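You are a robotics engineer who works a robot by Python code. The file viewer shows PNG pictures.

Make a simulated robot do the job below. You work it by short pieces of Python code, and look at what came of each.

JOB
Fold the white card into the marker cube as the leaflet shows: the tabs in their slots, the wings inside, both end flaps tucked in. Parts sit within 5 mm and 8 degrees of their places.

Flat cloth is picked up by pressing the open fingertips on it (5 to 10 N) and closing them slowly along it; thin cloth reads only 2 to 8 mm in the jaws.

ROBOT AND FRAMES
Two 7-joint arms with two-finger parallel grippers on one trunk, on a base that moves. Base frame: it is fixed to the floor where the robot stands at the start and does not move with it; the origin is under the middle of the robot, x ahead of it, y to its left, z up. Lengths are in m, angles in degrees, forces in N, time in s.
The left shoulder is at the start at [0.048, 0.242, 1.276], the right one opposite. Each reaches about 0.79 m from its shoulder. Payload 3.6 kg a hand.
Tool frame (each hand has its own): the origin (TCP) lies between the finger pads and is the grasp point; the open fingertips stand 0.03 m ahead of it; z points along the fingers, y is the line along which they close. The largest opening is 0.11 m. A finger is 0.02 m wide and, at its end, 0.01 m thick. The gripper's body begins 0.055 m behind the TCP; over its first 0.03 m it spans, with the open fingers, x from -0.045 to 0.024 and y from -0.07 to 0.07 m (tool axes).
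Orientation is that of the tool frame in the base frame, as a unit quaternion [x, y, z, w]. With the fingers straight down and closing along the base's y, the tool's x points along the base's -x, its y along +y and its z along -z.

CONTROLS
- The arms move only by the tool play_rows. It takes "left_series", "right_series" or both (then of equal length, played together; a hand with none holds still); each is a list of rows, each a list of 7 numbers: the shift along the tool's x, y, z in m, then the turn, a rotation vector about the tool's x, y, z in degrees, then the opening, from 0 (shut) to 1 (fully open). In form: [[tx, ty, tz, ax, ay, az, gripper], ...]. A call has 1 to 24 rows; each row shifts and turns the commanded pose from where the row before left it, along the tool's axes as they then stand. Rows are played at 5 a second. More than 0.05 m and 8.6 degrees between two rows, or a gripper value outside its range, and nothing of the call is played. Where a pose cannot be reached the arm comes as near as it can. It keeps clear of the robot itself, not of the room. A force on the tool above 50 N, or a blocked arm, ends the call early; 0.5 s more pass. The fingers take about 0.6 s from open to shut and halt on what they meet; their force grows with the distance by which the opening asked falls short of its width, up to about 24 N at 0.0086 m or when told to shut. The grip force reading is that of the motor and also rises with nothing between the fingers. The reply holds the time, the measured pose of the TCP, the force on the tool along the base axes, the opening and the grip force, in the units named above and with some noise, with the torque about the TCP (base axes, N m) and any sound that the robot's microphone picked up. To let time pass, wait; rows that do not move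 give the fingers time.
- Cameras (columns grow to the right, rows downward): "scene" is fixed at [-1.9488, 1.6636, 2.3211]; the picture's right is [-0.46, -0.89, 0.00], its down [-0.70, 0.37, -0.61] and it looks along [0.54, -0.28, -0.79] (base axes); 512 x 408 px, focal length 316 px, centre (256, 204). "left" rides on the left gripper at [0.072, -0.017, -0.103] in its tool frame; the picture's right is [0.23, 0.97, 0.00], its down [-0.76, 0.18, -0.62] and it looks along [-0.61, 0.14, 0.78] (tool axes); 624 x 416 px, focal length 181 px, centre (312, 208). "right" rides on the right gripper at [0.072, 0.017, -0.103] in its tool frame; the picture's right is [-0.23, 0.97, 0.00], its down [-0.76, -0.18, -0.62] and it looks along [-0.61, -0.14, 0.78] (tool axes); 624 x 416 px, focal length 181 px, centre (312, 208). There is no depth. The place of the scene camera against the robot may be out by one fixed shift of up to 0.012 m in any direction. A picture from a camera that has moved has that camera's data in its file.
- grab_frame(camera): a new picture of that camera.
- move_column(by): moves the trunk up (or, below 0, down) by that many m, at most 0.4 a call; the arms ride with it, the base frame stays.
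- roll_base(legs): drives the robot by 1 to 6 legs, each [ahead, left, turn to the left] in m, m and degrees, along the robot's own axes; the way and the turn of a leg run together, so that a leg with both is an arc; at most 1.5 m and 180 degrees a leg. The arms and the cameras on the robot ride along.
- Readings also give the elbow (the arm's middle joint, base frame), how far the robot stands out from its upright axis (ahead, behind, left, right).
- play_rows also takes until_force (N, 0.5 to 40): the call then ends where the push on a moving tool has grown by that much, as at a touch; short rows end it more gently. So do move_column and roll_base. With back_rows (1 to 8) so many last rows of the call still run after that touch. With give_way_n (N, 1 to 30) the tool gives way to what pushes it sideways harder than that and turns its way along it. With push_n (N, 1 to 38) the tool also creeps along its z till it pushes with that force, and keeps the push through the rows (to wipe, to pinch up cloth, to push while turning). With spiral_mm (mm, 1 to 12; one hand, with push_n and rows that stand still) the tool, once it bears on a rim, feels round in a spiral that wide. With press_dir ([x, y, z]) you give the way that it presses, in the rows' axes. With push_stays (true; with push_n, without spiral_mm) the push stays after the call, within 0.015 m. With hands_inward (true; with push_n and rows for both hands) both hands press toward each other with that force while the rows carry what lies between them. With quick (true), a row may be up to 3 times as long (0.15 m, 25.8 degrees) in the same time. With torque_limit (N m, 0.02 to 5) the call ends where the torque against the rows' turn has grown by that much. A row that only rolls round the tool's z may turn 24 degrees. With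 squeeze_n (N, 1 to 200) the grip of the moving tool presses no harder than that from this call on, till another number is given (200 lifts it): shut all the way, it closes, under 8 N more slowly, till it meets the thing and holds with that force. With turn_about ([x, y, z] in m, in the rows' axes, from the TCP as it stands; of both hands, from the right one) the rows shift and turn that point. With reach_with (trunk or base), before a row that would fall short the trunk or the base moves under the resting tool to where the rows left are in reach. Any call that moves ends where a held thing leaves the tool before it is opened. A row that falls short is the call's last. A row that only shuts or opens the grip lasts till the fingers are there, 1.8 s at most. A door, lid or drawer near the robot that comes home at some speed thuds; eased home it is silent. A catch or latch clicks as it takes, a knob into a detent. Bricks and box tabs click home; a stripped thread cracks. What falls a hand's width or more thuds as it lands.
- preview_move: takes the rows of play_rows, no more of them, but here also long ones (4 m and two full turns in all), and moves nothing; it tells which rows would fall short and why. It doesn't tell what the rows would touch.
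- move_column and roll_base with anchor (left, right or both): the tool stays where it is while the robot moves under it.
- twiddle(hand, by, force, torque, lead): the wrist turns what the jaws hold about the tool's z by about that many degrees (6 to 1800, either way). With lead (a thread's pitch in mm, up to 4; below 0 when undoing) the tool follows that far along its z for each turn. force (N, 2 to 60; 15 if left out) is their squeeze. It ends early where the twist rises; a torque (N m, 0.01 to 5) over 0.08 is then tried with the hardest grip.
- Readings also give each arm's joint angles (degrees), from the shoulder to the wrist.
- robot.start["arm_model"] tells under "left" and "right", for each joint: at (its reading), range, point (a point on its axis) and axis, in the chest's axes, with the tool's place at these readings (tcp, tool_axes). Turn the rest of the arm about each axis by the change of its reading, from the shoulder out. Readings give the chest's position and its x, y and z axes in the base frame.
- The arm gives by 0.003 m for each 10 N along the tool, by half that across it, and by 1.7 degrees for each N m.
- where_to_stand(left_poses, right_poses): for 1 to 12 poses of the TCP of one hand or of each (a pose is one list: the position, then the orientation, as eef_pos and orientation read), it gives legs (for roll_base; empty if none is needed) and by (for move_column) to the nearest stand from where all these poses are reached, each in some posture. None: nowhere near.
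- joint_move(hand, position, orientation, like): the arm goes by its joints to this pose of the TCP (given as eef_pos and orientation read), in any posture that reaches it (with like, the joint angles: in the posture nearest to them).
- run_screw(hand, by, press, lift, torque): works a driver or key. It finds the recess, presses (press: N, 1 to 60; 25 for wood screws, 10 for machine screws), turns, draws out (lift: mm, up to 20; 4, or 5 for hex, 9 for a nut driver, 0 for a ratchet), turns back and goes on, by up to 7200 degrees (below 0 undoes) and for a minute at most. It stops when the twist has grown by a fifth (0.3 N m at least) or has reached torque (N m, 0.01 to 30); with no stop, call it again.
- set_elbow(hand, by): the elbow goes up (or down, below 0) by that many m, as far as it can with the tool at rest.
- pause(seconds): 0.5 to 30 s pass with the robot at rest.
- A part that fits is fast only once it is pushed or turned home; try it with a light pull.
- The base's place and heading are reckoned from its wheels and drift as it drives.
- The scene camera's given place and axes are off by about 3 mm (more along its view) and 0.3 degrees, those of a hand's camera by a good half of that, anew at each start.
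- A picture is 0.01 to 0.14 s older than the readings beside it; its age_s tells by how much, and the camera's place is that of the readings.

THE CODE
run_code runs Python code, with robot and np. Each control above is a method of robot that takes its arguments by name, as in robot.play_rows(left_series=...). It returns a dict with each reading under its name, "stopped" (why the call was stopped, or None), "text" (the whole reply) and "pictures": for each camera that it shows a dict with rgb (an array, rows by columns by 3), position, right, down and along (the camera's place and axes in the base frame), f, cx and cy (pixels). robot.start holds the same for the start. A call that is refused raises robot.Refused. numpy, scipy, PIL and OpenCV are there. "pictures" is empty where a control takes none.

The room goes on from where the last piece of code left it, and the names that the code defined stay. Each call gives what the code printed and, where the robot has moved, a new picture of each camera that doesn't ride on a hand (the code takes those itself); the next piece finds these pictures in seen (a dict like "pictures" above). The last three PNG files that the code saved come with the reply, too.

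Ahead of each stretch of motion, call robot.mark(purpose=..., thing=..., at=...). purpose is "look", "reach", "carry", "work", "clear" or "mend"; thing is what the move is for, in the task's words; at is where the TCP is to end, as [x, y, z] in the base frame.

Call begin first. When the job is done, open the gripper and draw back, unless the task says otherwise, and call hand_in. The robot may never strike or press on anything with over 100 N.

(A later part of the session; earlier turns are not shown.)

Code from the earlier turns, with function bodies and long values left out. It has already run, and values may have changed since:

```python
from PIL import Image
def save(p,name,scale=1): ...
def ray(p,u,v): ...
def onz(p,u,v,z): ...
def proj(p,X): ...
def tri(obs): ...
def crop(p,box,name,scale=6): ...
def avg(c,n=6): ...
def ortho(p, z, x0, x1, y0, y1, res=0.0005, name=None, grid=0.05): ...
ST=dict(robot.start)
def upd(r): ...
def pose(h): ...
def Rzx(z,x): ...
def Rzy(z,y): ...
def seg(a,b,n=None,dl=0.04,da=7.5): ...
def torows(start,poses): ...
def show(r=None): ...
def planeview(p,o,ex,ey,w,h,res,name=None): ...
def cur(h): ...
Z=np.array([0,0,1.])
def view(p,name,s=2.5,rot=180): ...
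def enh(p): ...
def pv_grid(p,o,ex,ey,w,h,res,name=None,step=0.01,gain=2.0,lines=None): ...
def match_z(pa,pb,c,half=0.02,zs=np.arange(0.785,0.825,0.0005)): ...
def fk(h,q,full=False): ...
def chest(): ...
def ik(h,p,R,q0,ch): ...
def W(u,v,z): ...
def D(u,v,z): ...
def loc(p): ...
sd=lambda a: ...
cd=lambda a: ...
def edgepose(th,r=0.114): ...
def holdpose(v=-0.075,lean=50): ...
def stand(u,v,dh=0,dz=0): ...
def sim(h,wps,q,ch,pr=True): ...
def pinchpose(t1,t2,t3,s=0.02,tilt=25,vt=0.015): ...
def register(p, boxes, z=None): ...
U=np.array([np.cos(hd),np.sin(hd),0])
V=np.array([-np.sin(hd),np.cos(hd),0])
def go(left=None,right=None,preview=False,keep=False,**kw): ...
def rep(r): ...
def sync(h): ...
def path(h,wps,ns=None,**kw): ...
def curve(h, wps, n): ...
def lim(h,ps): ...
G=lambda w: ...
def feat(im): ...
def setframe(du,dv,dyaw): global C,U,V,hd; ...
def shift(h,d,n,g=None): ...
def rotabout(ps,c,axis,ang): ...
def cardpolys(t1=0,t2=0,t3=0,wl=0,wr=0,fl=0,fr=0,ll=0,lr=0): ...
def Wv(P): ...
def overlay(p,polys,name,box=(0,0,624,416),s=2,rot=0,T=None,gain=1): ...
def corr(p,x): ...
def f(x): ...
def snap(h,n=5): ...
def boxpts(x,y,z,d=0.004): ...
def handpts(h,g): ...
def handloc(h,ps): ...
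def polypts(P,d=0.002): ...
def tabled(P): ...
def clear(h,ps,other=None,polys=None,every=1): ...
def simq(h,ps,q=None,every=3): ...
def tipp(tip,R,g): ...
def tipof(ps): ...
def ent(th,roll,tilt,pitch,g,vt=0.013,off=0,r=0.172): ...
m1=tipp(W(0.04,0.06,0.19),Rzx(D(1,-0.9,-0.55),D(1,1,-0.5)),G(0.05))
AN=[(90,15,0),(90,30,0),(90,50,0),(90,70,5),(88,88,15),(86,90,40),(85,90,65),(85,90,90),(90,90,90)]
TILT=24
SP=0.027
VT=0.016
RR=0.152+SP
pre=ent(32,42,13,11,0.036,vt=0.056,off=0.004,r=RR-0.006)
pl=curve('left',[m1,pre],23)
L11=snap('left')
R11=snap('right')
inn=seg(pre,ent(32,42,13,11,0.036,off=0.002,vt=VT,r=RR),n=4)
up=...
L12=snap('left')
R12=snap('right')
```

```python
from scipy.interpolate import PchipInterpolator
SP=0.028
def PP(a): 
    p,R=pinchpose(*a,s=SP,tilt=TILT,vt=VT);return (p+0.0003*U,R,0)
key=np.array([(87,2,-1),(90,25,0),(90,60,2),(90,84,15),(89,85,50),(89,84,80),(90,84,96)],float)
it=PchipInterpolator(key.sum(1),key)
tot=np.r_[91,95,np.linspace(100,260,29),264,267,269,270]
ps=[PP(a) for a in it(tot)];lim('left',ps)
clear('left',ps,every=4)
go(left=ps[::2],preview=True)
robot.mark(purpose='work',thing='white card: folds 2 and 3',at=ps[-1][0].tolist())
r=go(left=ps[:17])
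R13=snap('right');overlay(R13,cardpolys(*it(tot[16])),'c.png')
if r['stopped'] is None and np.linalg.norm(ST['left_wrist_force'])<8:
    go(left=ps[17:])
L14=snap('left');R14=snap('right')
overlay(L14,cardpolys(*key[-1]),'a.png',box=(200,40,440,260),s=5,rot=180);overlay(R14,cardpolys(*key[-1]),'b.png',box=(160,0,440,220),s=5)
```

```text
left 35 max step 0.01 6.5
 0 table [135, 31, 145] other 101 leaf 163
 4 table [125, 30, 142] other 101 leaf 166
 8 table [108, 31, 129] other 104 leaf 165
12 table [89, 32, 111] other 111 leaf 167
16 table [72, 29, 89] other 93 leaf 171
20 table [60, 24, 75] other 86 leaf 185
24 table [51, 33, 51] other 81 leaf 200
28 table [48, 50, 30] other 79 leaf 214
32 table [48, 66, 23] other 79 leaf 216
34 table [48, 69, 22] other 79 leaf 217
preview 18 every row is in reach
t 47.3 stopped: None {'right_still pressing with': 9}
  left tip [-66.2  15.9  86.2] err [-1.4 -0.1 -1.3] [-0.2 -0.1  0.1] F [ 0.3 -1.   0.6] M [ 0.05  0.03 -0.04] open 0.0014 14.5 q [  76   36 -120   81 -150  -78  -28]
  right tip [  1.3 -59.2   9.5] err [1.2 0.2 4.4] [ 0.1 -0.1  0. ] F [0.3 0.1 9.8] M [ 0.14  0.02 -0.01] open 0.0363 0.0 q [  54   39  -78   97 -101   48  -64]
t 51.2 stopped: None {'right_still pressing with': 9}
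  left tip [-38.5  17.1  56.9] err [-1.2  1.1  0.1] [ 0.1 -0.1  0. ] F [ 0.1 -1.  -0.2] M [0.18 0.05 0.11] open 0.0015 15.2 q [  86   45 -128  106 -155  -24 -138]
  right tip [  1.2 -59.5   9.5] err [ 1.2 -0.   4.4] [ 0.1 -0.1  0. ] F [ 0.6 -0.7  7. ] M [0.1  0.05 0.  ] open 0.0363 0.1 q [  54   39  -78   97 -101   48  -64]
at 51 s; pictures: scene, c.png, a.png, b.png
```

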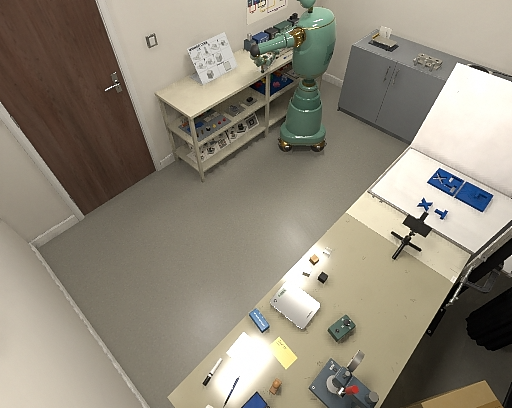

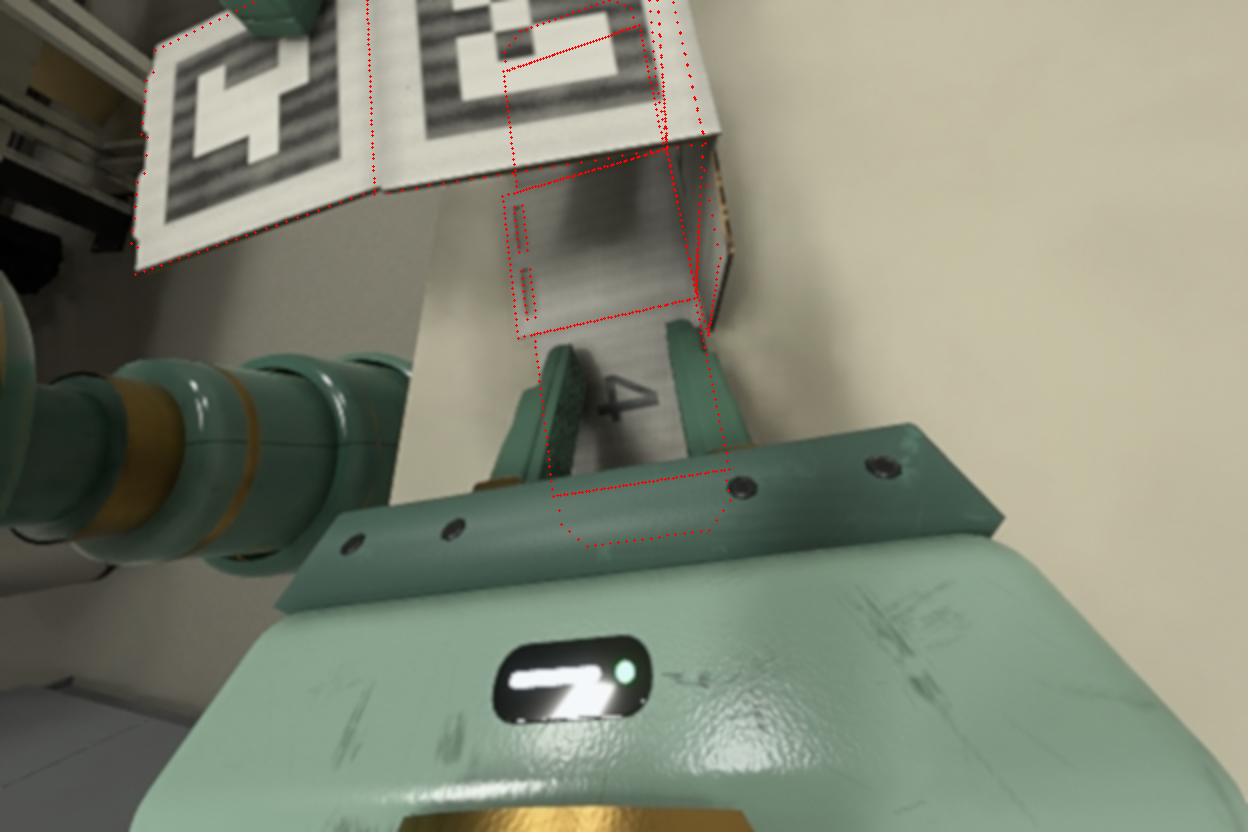

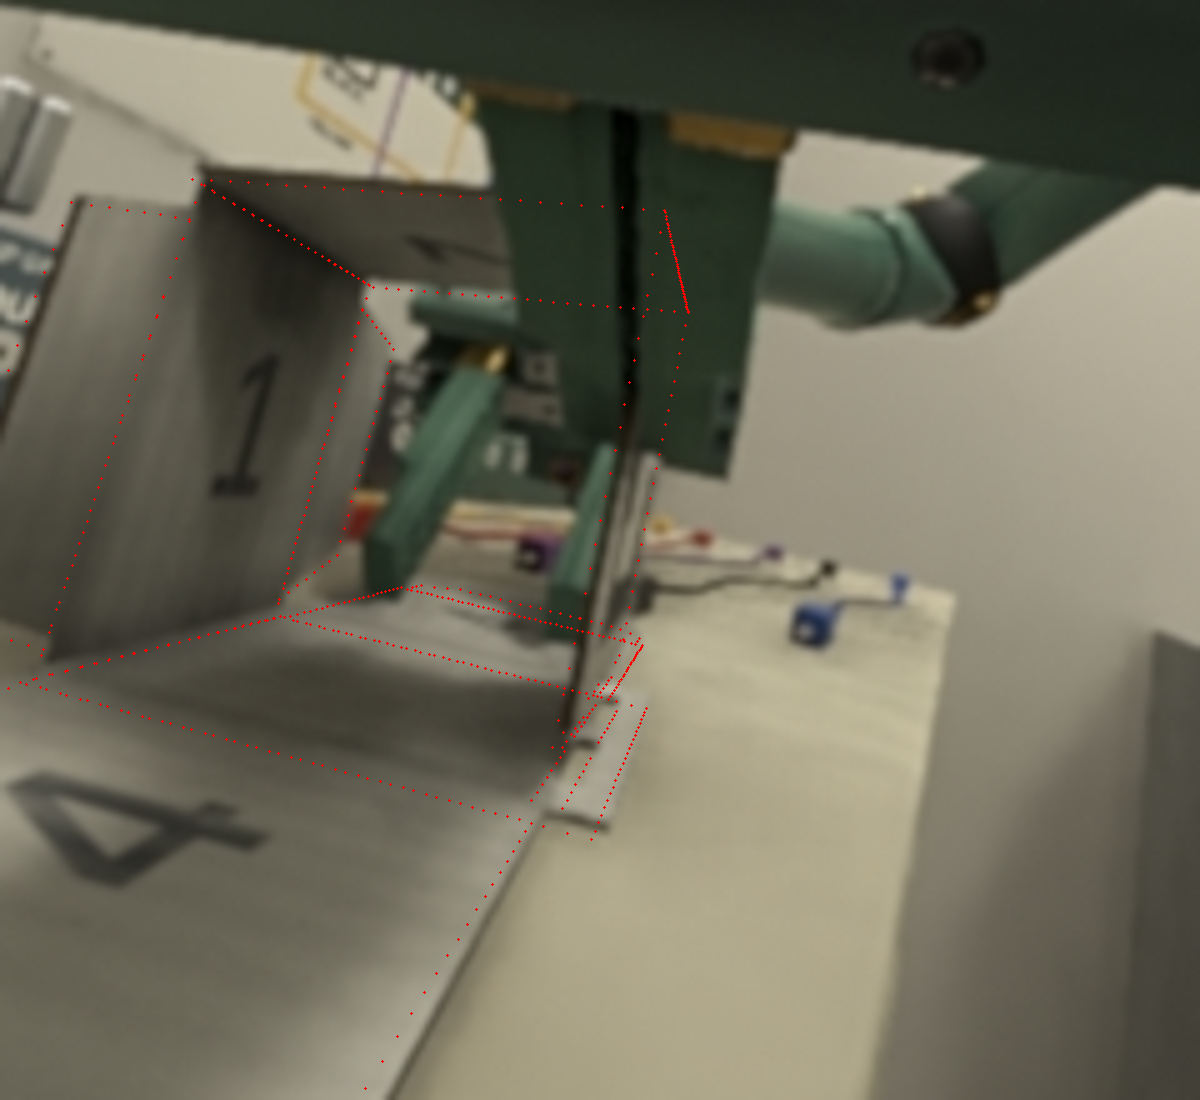

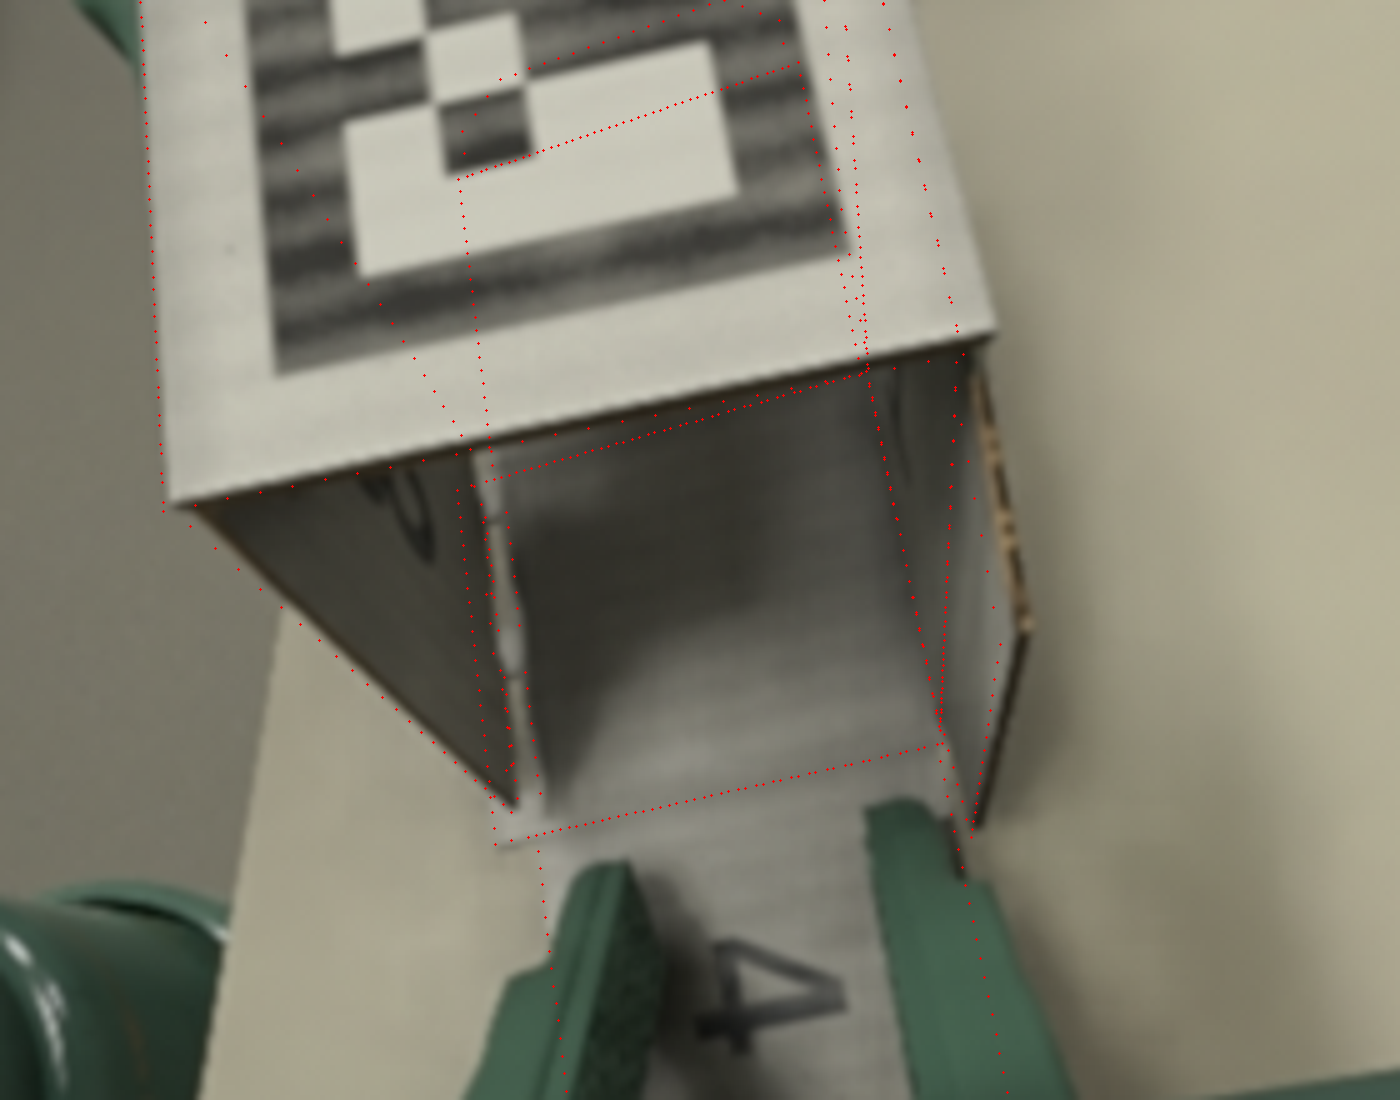

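```python
L14=snap('left',12);R14=snap('right',12)
a=pv_grid(L14,W(0,0.037,0),-U,Z,(0.02,0.06),(-0.008,0.03),0.00006,step=0.005,gain=2)
b=pv_grid(L14,W(0,0.005,0),-U,Z,(0.02,0.06),(-0.018,0.02),0.00006,step=0.005,gain=2)
Image.fromarray(np.hstack([a[:630],b[:630]])).save('a.png')
a=pv_grid(R14,W(0,0,0.0015),U,V,(-0.06,-0.02),(-0.05,0.035),0.0001,step=0.005,gain=2)
b=pv_grid(R14,W(0,-0.037,0),U,Z,(-0.06,-0.02),(-0.01,0.075),0.0001,step=0.005,gain=2)
Image.fromarray(np.hstack([a[:848],b[:848]])).save('b.png')
```

```text
at 51 s; pictures: a.png, b.png
```

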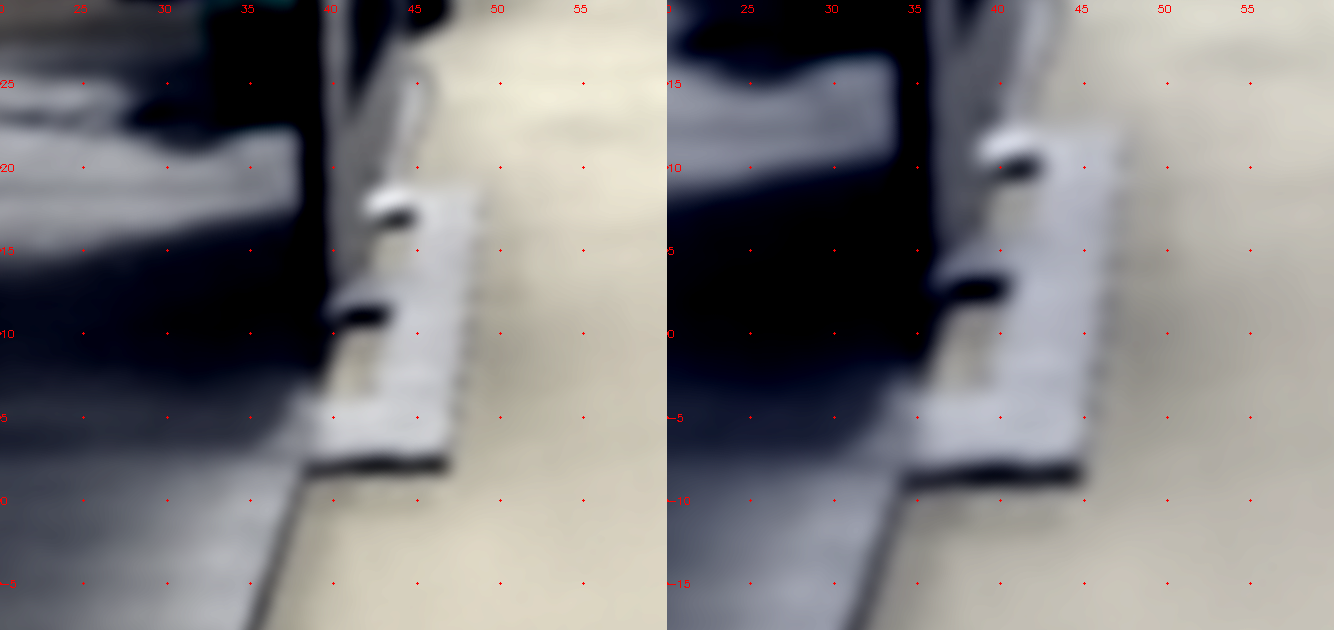

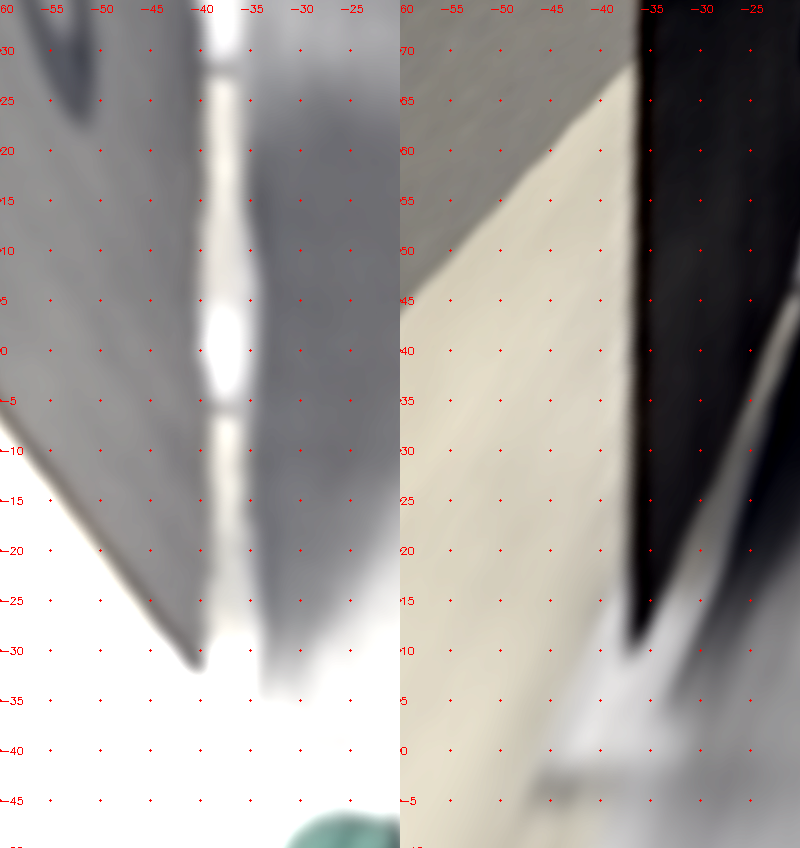

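```python
p,R,g=cur('left')
ps=path('left',[(p+D(-0.0007,0,-0.004),R,0),(p+D(-0.0007,0,-0.0125),R,0)],[3,13])
robot.mark(purpose='work',thing='tabs into their slots',at=(p-0.009*Z).tolist())
r=go(left=ps,until_force=6);print(r['text'][:300])
L15=snap('left',8);R15=snap('right',8)
overlay(L15,{},'a.png',box=(200,40,440,260),s=5,rot=180);overlay(R15,{},'b.png',box=(160,0,440,220),s=5)
a=pv_grid(L15,W(0,0.037,0),-U,Z,(0.02,0.06),(-0.008,0.03),0.00006,step=0.005,gain=1.5)
b=pv_grid(L15,W(0,0.005,0),-U,Z,(0.02,0.06),(-0.018,0.02),0.00006,step=0.005,gain=1.5)
Image.fromarray(np.hstack([a[:630],b[:630]])).save('c.png')
```

```text
t 54.6 stopped: stopped in row 14 (left hand): the force on the tool changed by as much as was asked; the commanded pose now lies on the row's line, as far along as the tool got {'right_still pressing with': 9, 'heard': 'click, click, click, click, click, click, click, click', 'stopped in row 14 (left hand)': "the force on the tool changed by as much as was asked; the commanded pose now lies on the row's line, as far along as the tool got"}
  left tip [-40.   17.3  49.6] err [0. 0. 0.] [0. 0. 0.] F [-0.1 -0.9  1.6] M [0.01 0.01 0.1 ] open 0.0015 14.7 q [  84   45 -127  105 -155  -24 -138]
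  right tip [  2.2 -58.4  10. ] err [2.1 1.1 4.9] [ 0.2 -0.2 -0.1] F [-1.   0.3  9.8] M [0.16 0.01 0.  ] open 0.0363 0.1 q [  54   39  -78   97 -101   48  -65]
t: 54.6
left_eef_pos: [0.4402, 0.281, 0.8618]
left_orientation: [0.402, 0.736, -0.261, 0.479]
left_wrist_force: [0.4, -0.8, 1.6]
left_moment: [0.0, 0.01, 0.1]
left_opening: 0.0015
left_finger_force: 14.7
left_joint angles: [84.3, 45.0, -126.9, 105.2, -154.6, -24.4, -138.2]
left_elbow: [0.1681, 0.546
at 55 s; pictures: scene, a.png, b.png, c.png
```

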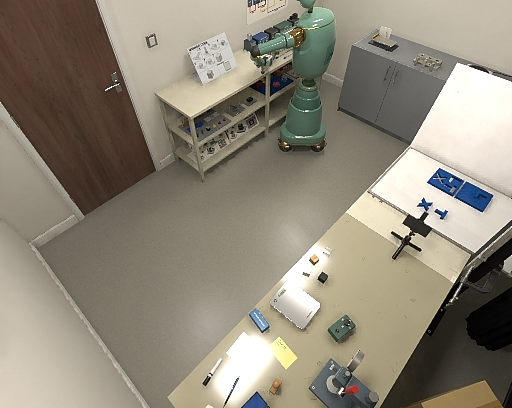

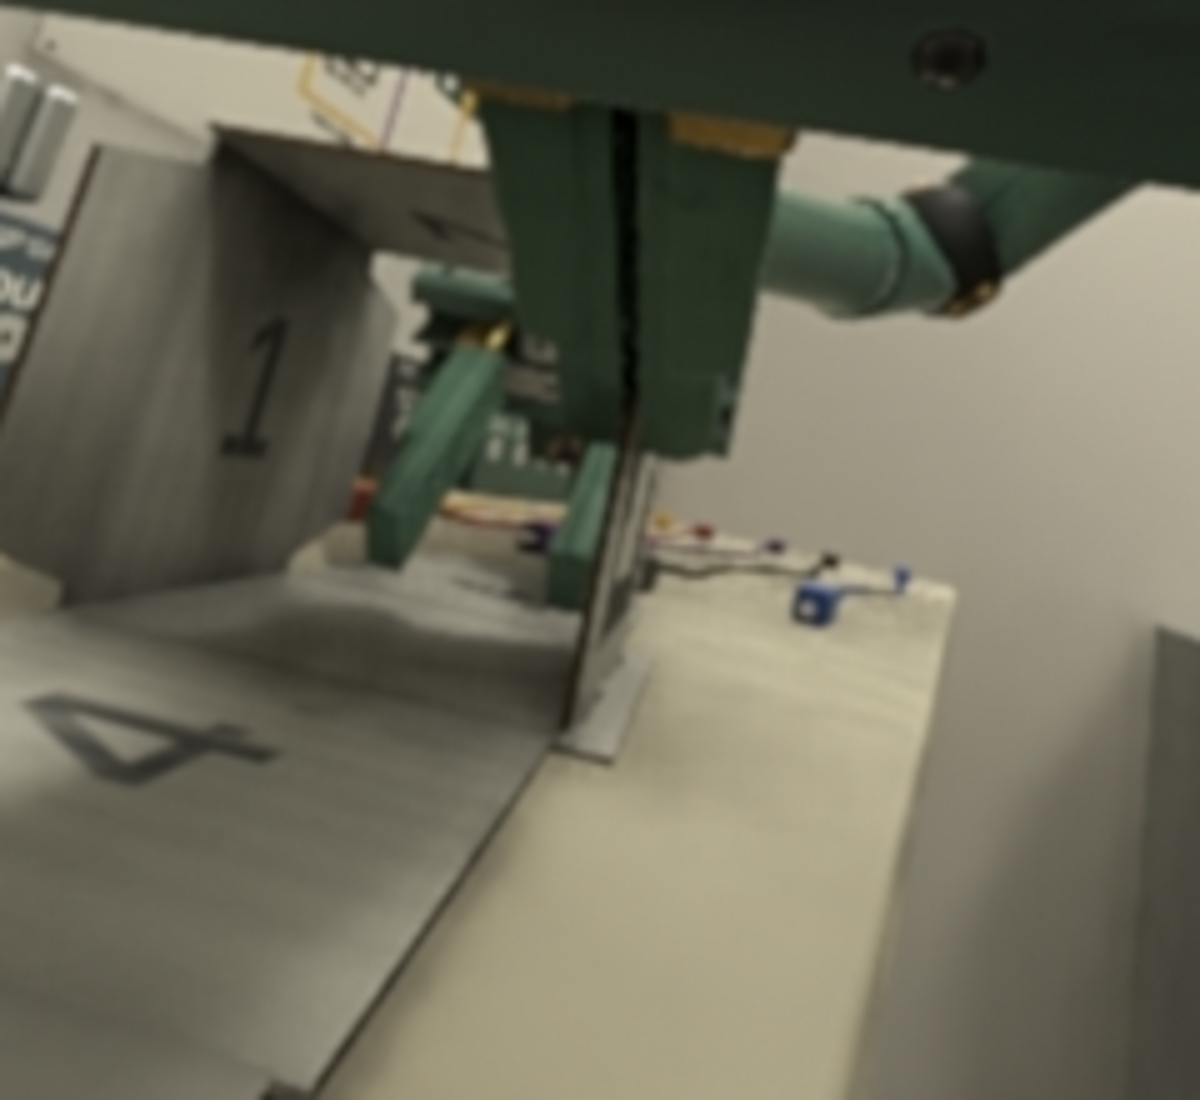

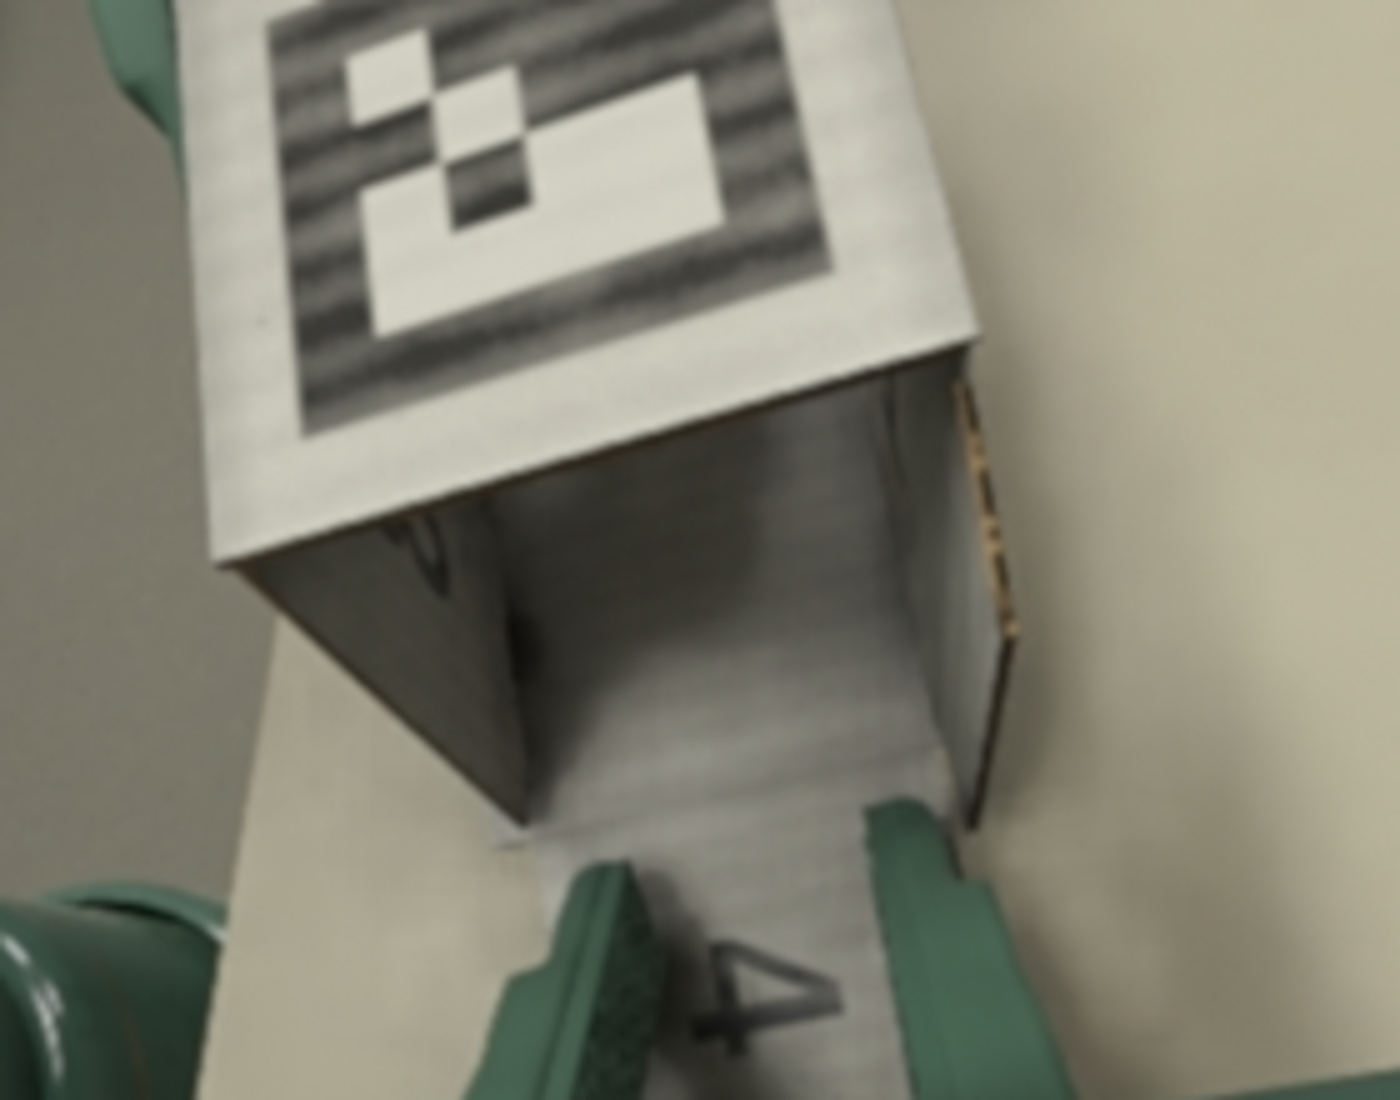

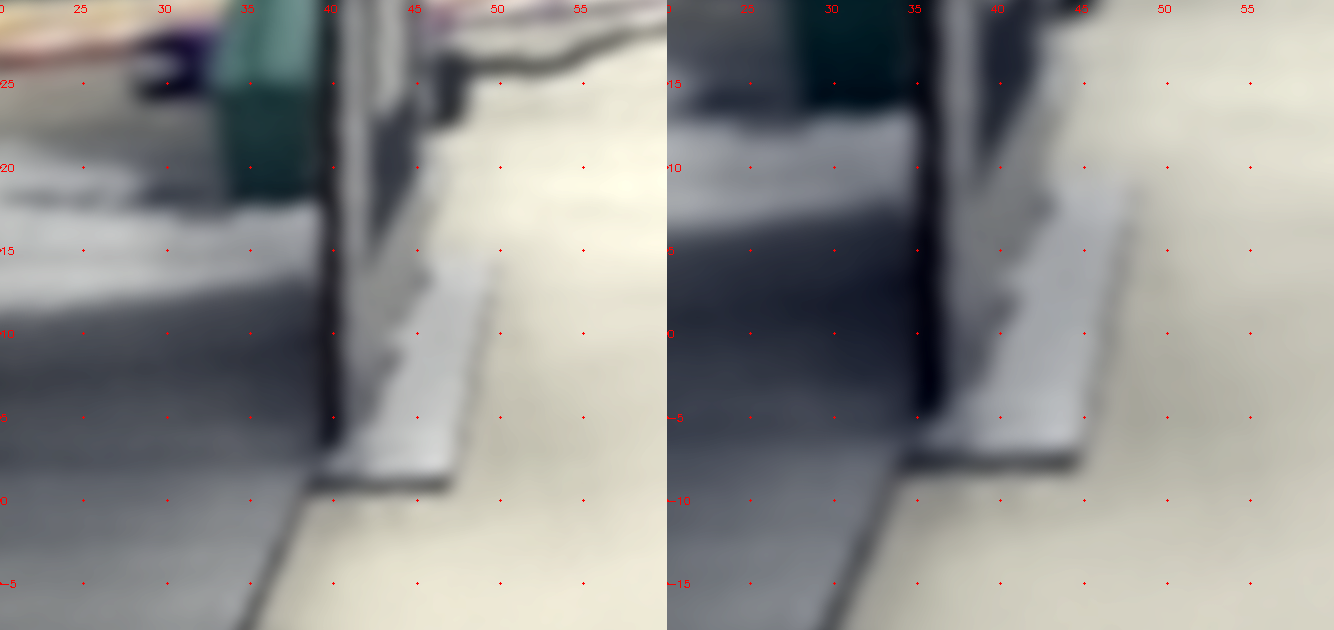

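```python
p,R,g=cur('left')
r=go(left=[(p,R,0)]*4,push_n=5,press_dir=R.inv().apply(-Z).tolist())
sync('left');HOME=cur('left')
r=go(left=shift('left',0.003*Z,3))
L16=snap('left',8);R16=snap('right',8)
overlay(L16,{},'a.png',box=(200,40,440,260),s=5,rot=180);overlay(R16,{},'b.png',box=(160,0,440,220),s=5)
a=pv_grid(L16,W(0,0.037,0),-U,Z,(0.02,0.06),(-0.008,0.03),0.00006,step=0.005,gain=1.5)
b=pv_grid(L16,W(0,0.005,0),-U,Z,(0.02,0.06),(-0.018,0.02),0.00006,step=0.005,gain=1.5)
Image.fromarray(np.hstack([a[:630],b[:630]])).save('c.png')
```

```text
t 55.5 stopped: None {'left_mean force': [-0.05, -0.2, 4.11], 'right_mean force': [0.3, 0.23, 9.7], 'right_still pressing with': 9}
  left tip [-40.   17.4  49.7] err [0.1 0.1 0. ] [-0.  -0.1 -0.1] F [1.  0.6 5.3] M [ 0.02 -0.    0.09] open 0.0015 14.6 q [  84   45 -127  105 -155  -24 -138]
  right tip [  2.2 -58.4  10. ] err [2.1 1.1 4.9] [ 0.2 -0.2 -0.1] F [-0.9  0.  10.3] M [0.14 0.03 0.01] open 0.0363 0.2 q [  54   39  -78   97 -101   48  -65]
t 56.6 stopped: None {'right_still pressing with': 9}
  left tip [-39.8  17.8  49.8] err [ 0.1  0.4 -2.8] [0.2 0.  0.2] F [ 1.3 -2.6  0.2] M [0.04 0.05 0.08] open 0.0015 14.5 q [  85   44 -128  105 -152  -25 -140]
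  right tip [  1.9 -58.4  10. ] err [1.8 1.  4.9] [ 0.2 -0.1 -0. ] F [1.4 0.8 8.9] M [0.16 0.01 0.01] open 0.0363 0.0 q [  54   39  -78   97 -101   48  -65]
at 57 s; pictures: scene, a.png, b.png, c.png
```

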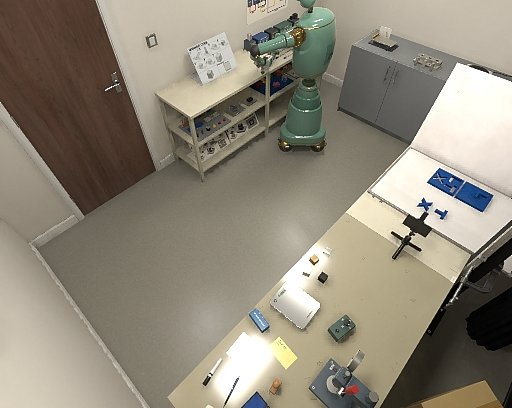

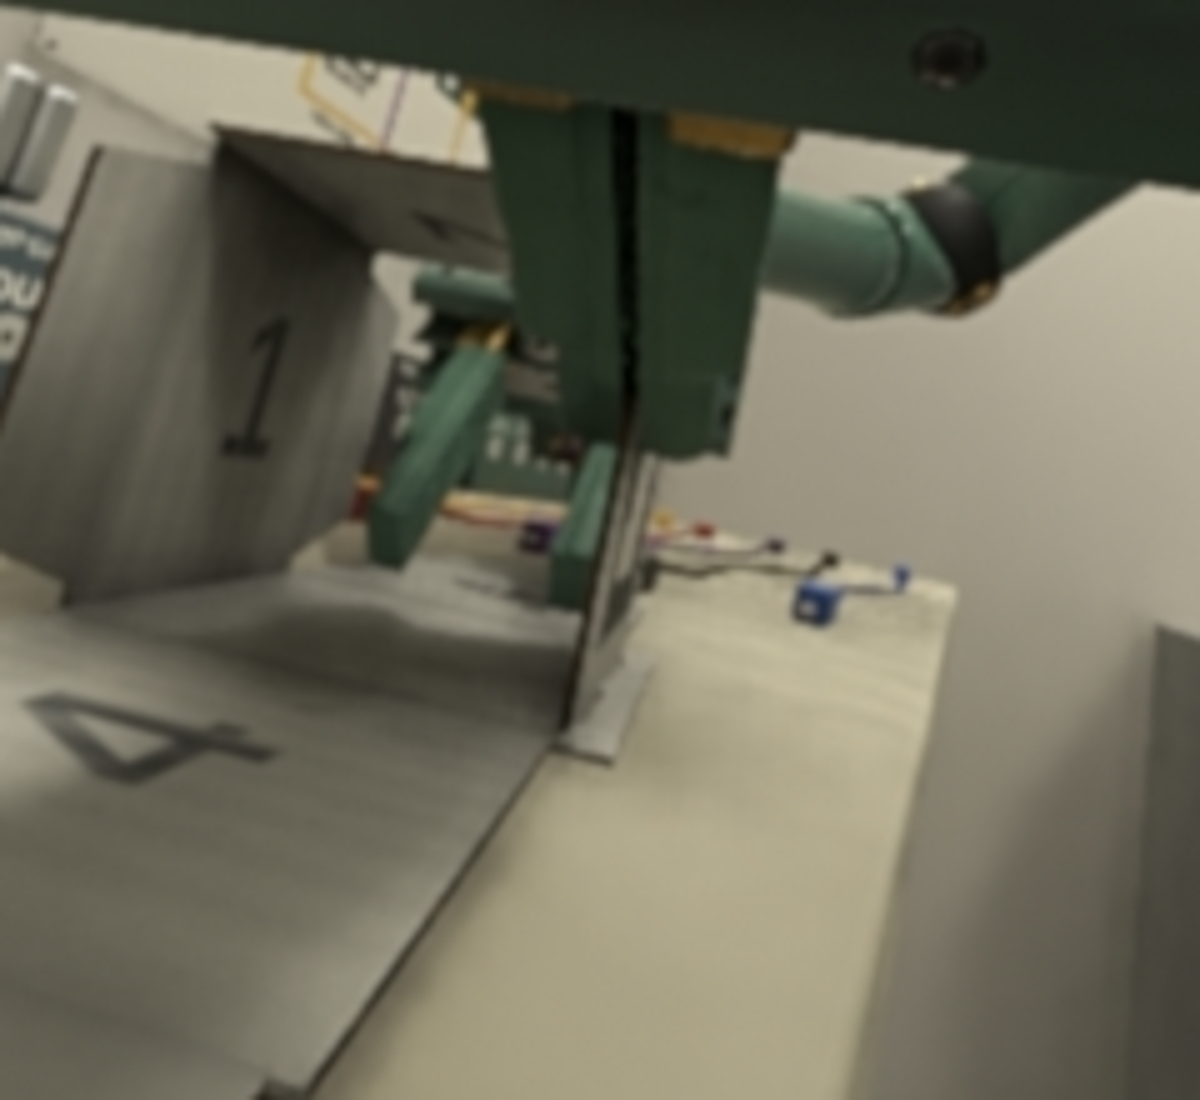

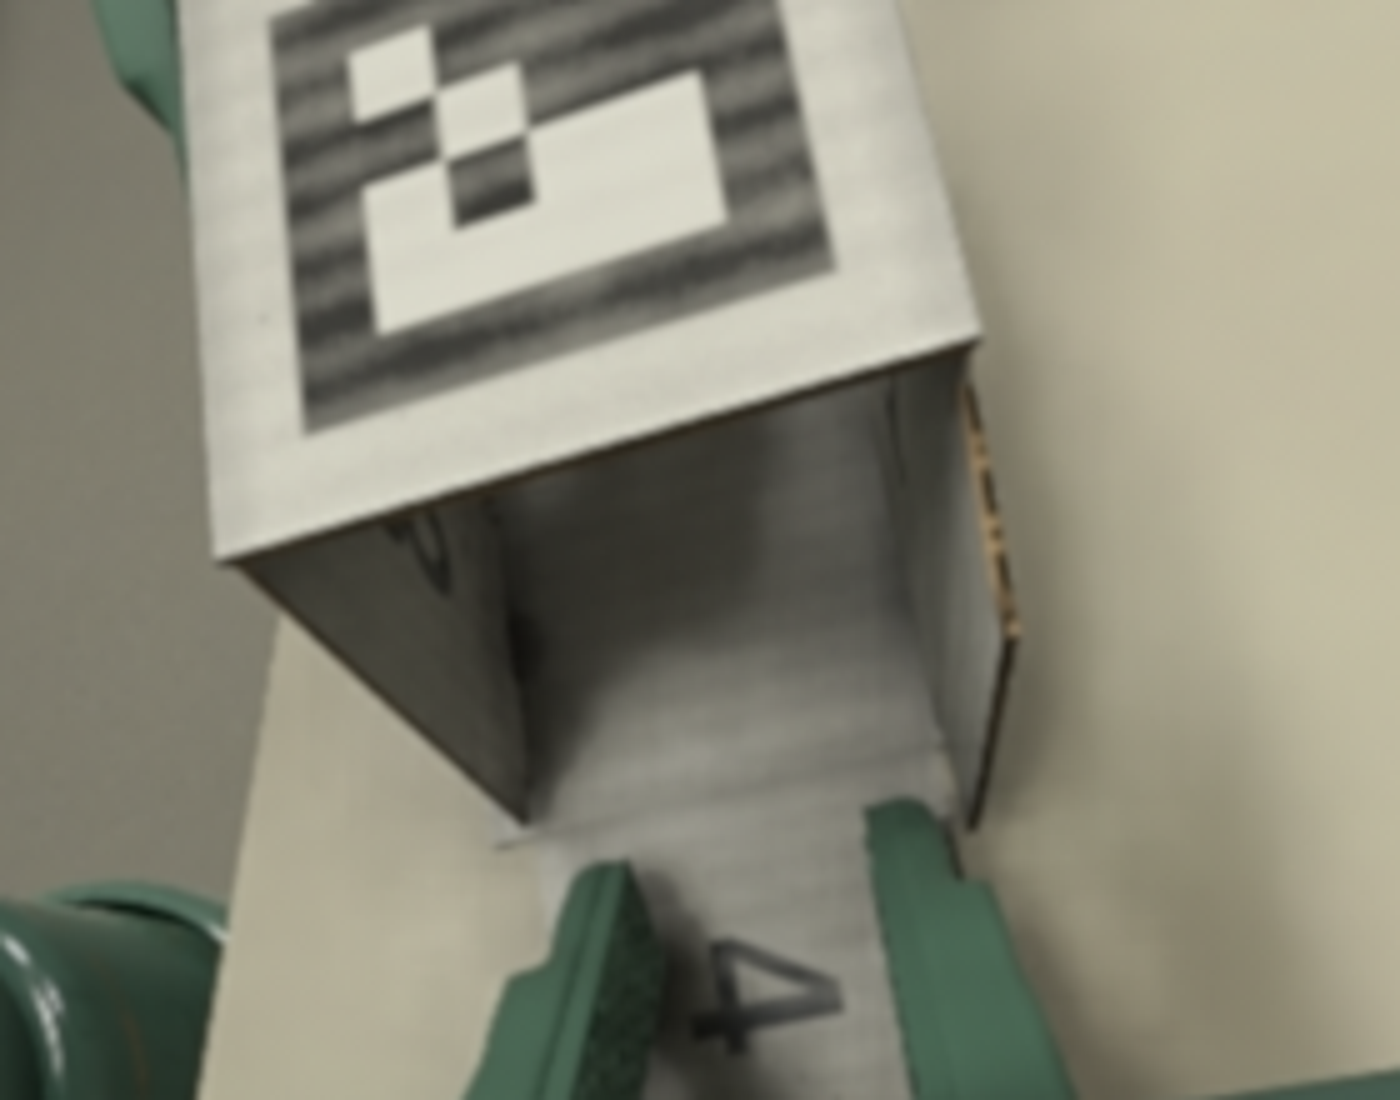

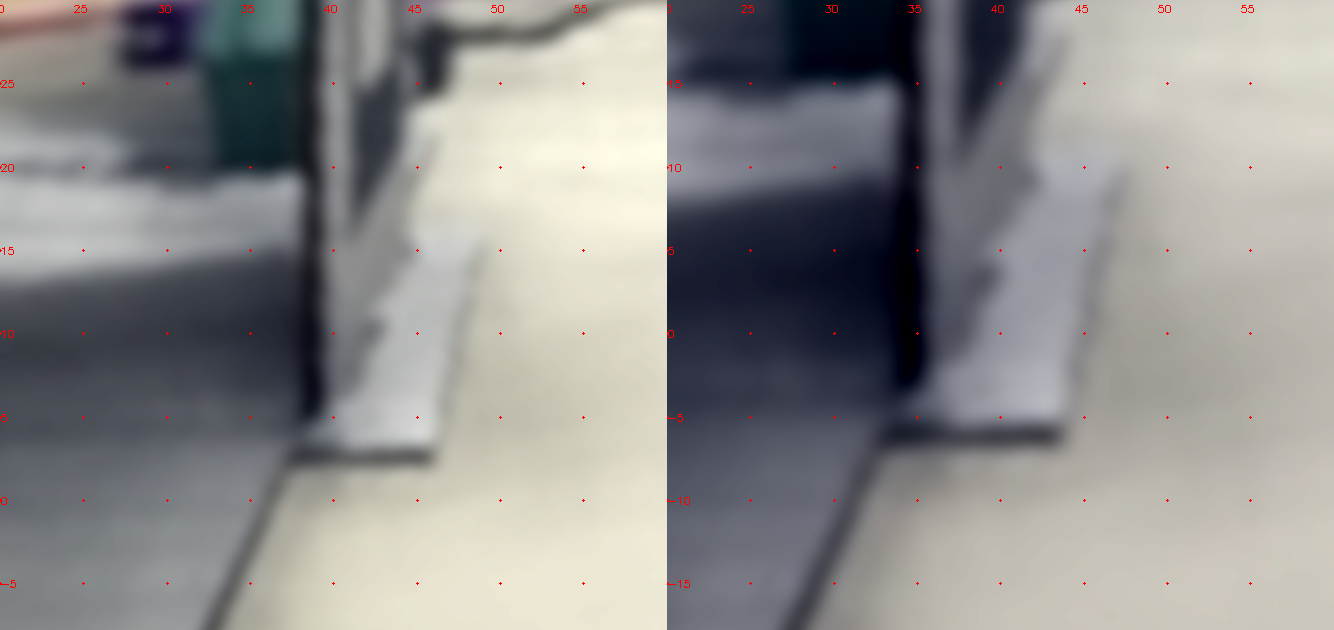

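```python
r=go(left=shift('left',0.003*Z,2)+[shift('left',0.003*Z,1)[0]]*3)
L17=snap('left',8);R17=snap('right',8)
overlay(L17,{},'a.png',box=(200,40,440,260),s=5,rot=180);overlay(R17,{},'b.png',box=(160,0,440,220),s=5)
a=pv_grid(L17,W(0,0.037,0),-U,Z,(0.02,0.06),(-0.008,0.03),0.00006,step=0.005,gain=1.5)
b=pv_grid(L17,W(0,0.005,0),-U,Z,(0.02,0.06),(-0.018,0.02),0.00006,step=0.005,gain=1.5)
Image.fromarray(np.hstack([a[:630],b[:630]])).save('c.png')
for p in (L15,L16,L17): print(loc(p['position']).round(4),p['along'].round(4))
```

```text
t 57.7 stopped: None {'left_mean force': [1.25, -0.51, -0.14], 'right_mean force': [0.15, -0.05, 9.01], 'right_still pressing with': 9}
  left tip [-38.7  16.4  51.8] err [ 1.3 -1.1 -3.6] [ 0.4  0.2 -0.2] F [ 0.3 -1.5  0.6] M [0.36 0.13 0.05] open 0.0015 14.8 q [  87   44 -129  106 -152  -25 -139]
  right tip [  2.1 -58.3  10.5] err [2.  1.1 5.4] [ 0.1 -0.1 -0.1] F [ 0.2 -0.   9.2] M [0.17 0.   0.  ] open 0.0363 0.0 q [  54   39  -78   97 -101   48  -64]
[-0.0565  0.167   0.0361] [ 0.6397 -0.7313  0.2365]
[-0.0555  0.1673  0.0381] [ 0.6397 -0.7318  0.2351]
[-0.0534  0.1674  0.0419] [ 0.636  -0.7365  0.2304]
at 58 s; pictures: scene, a.png, b.png, c.png
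```

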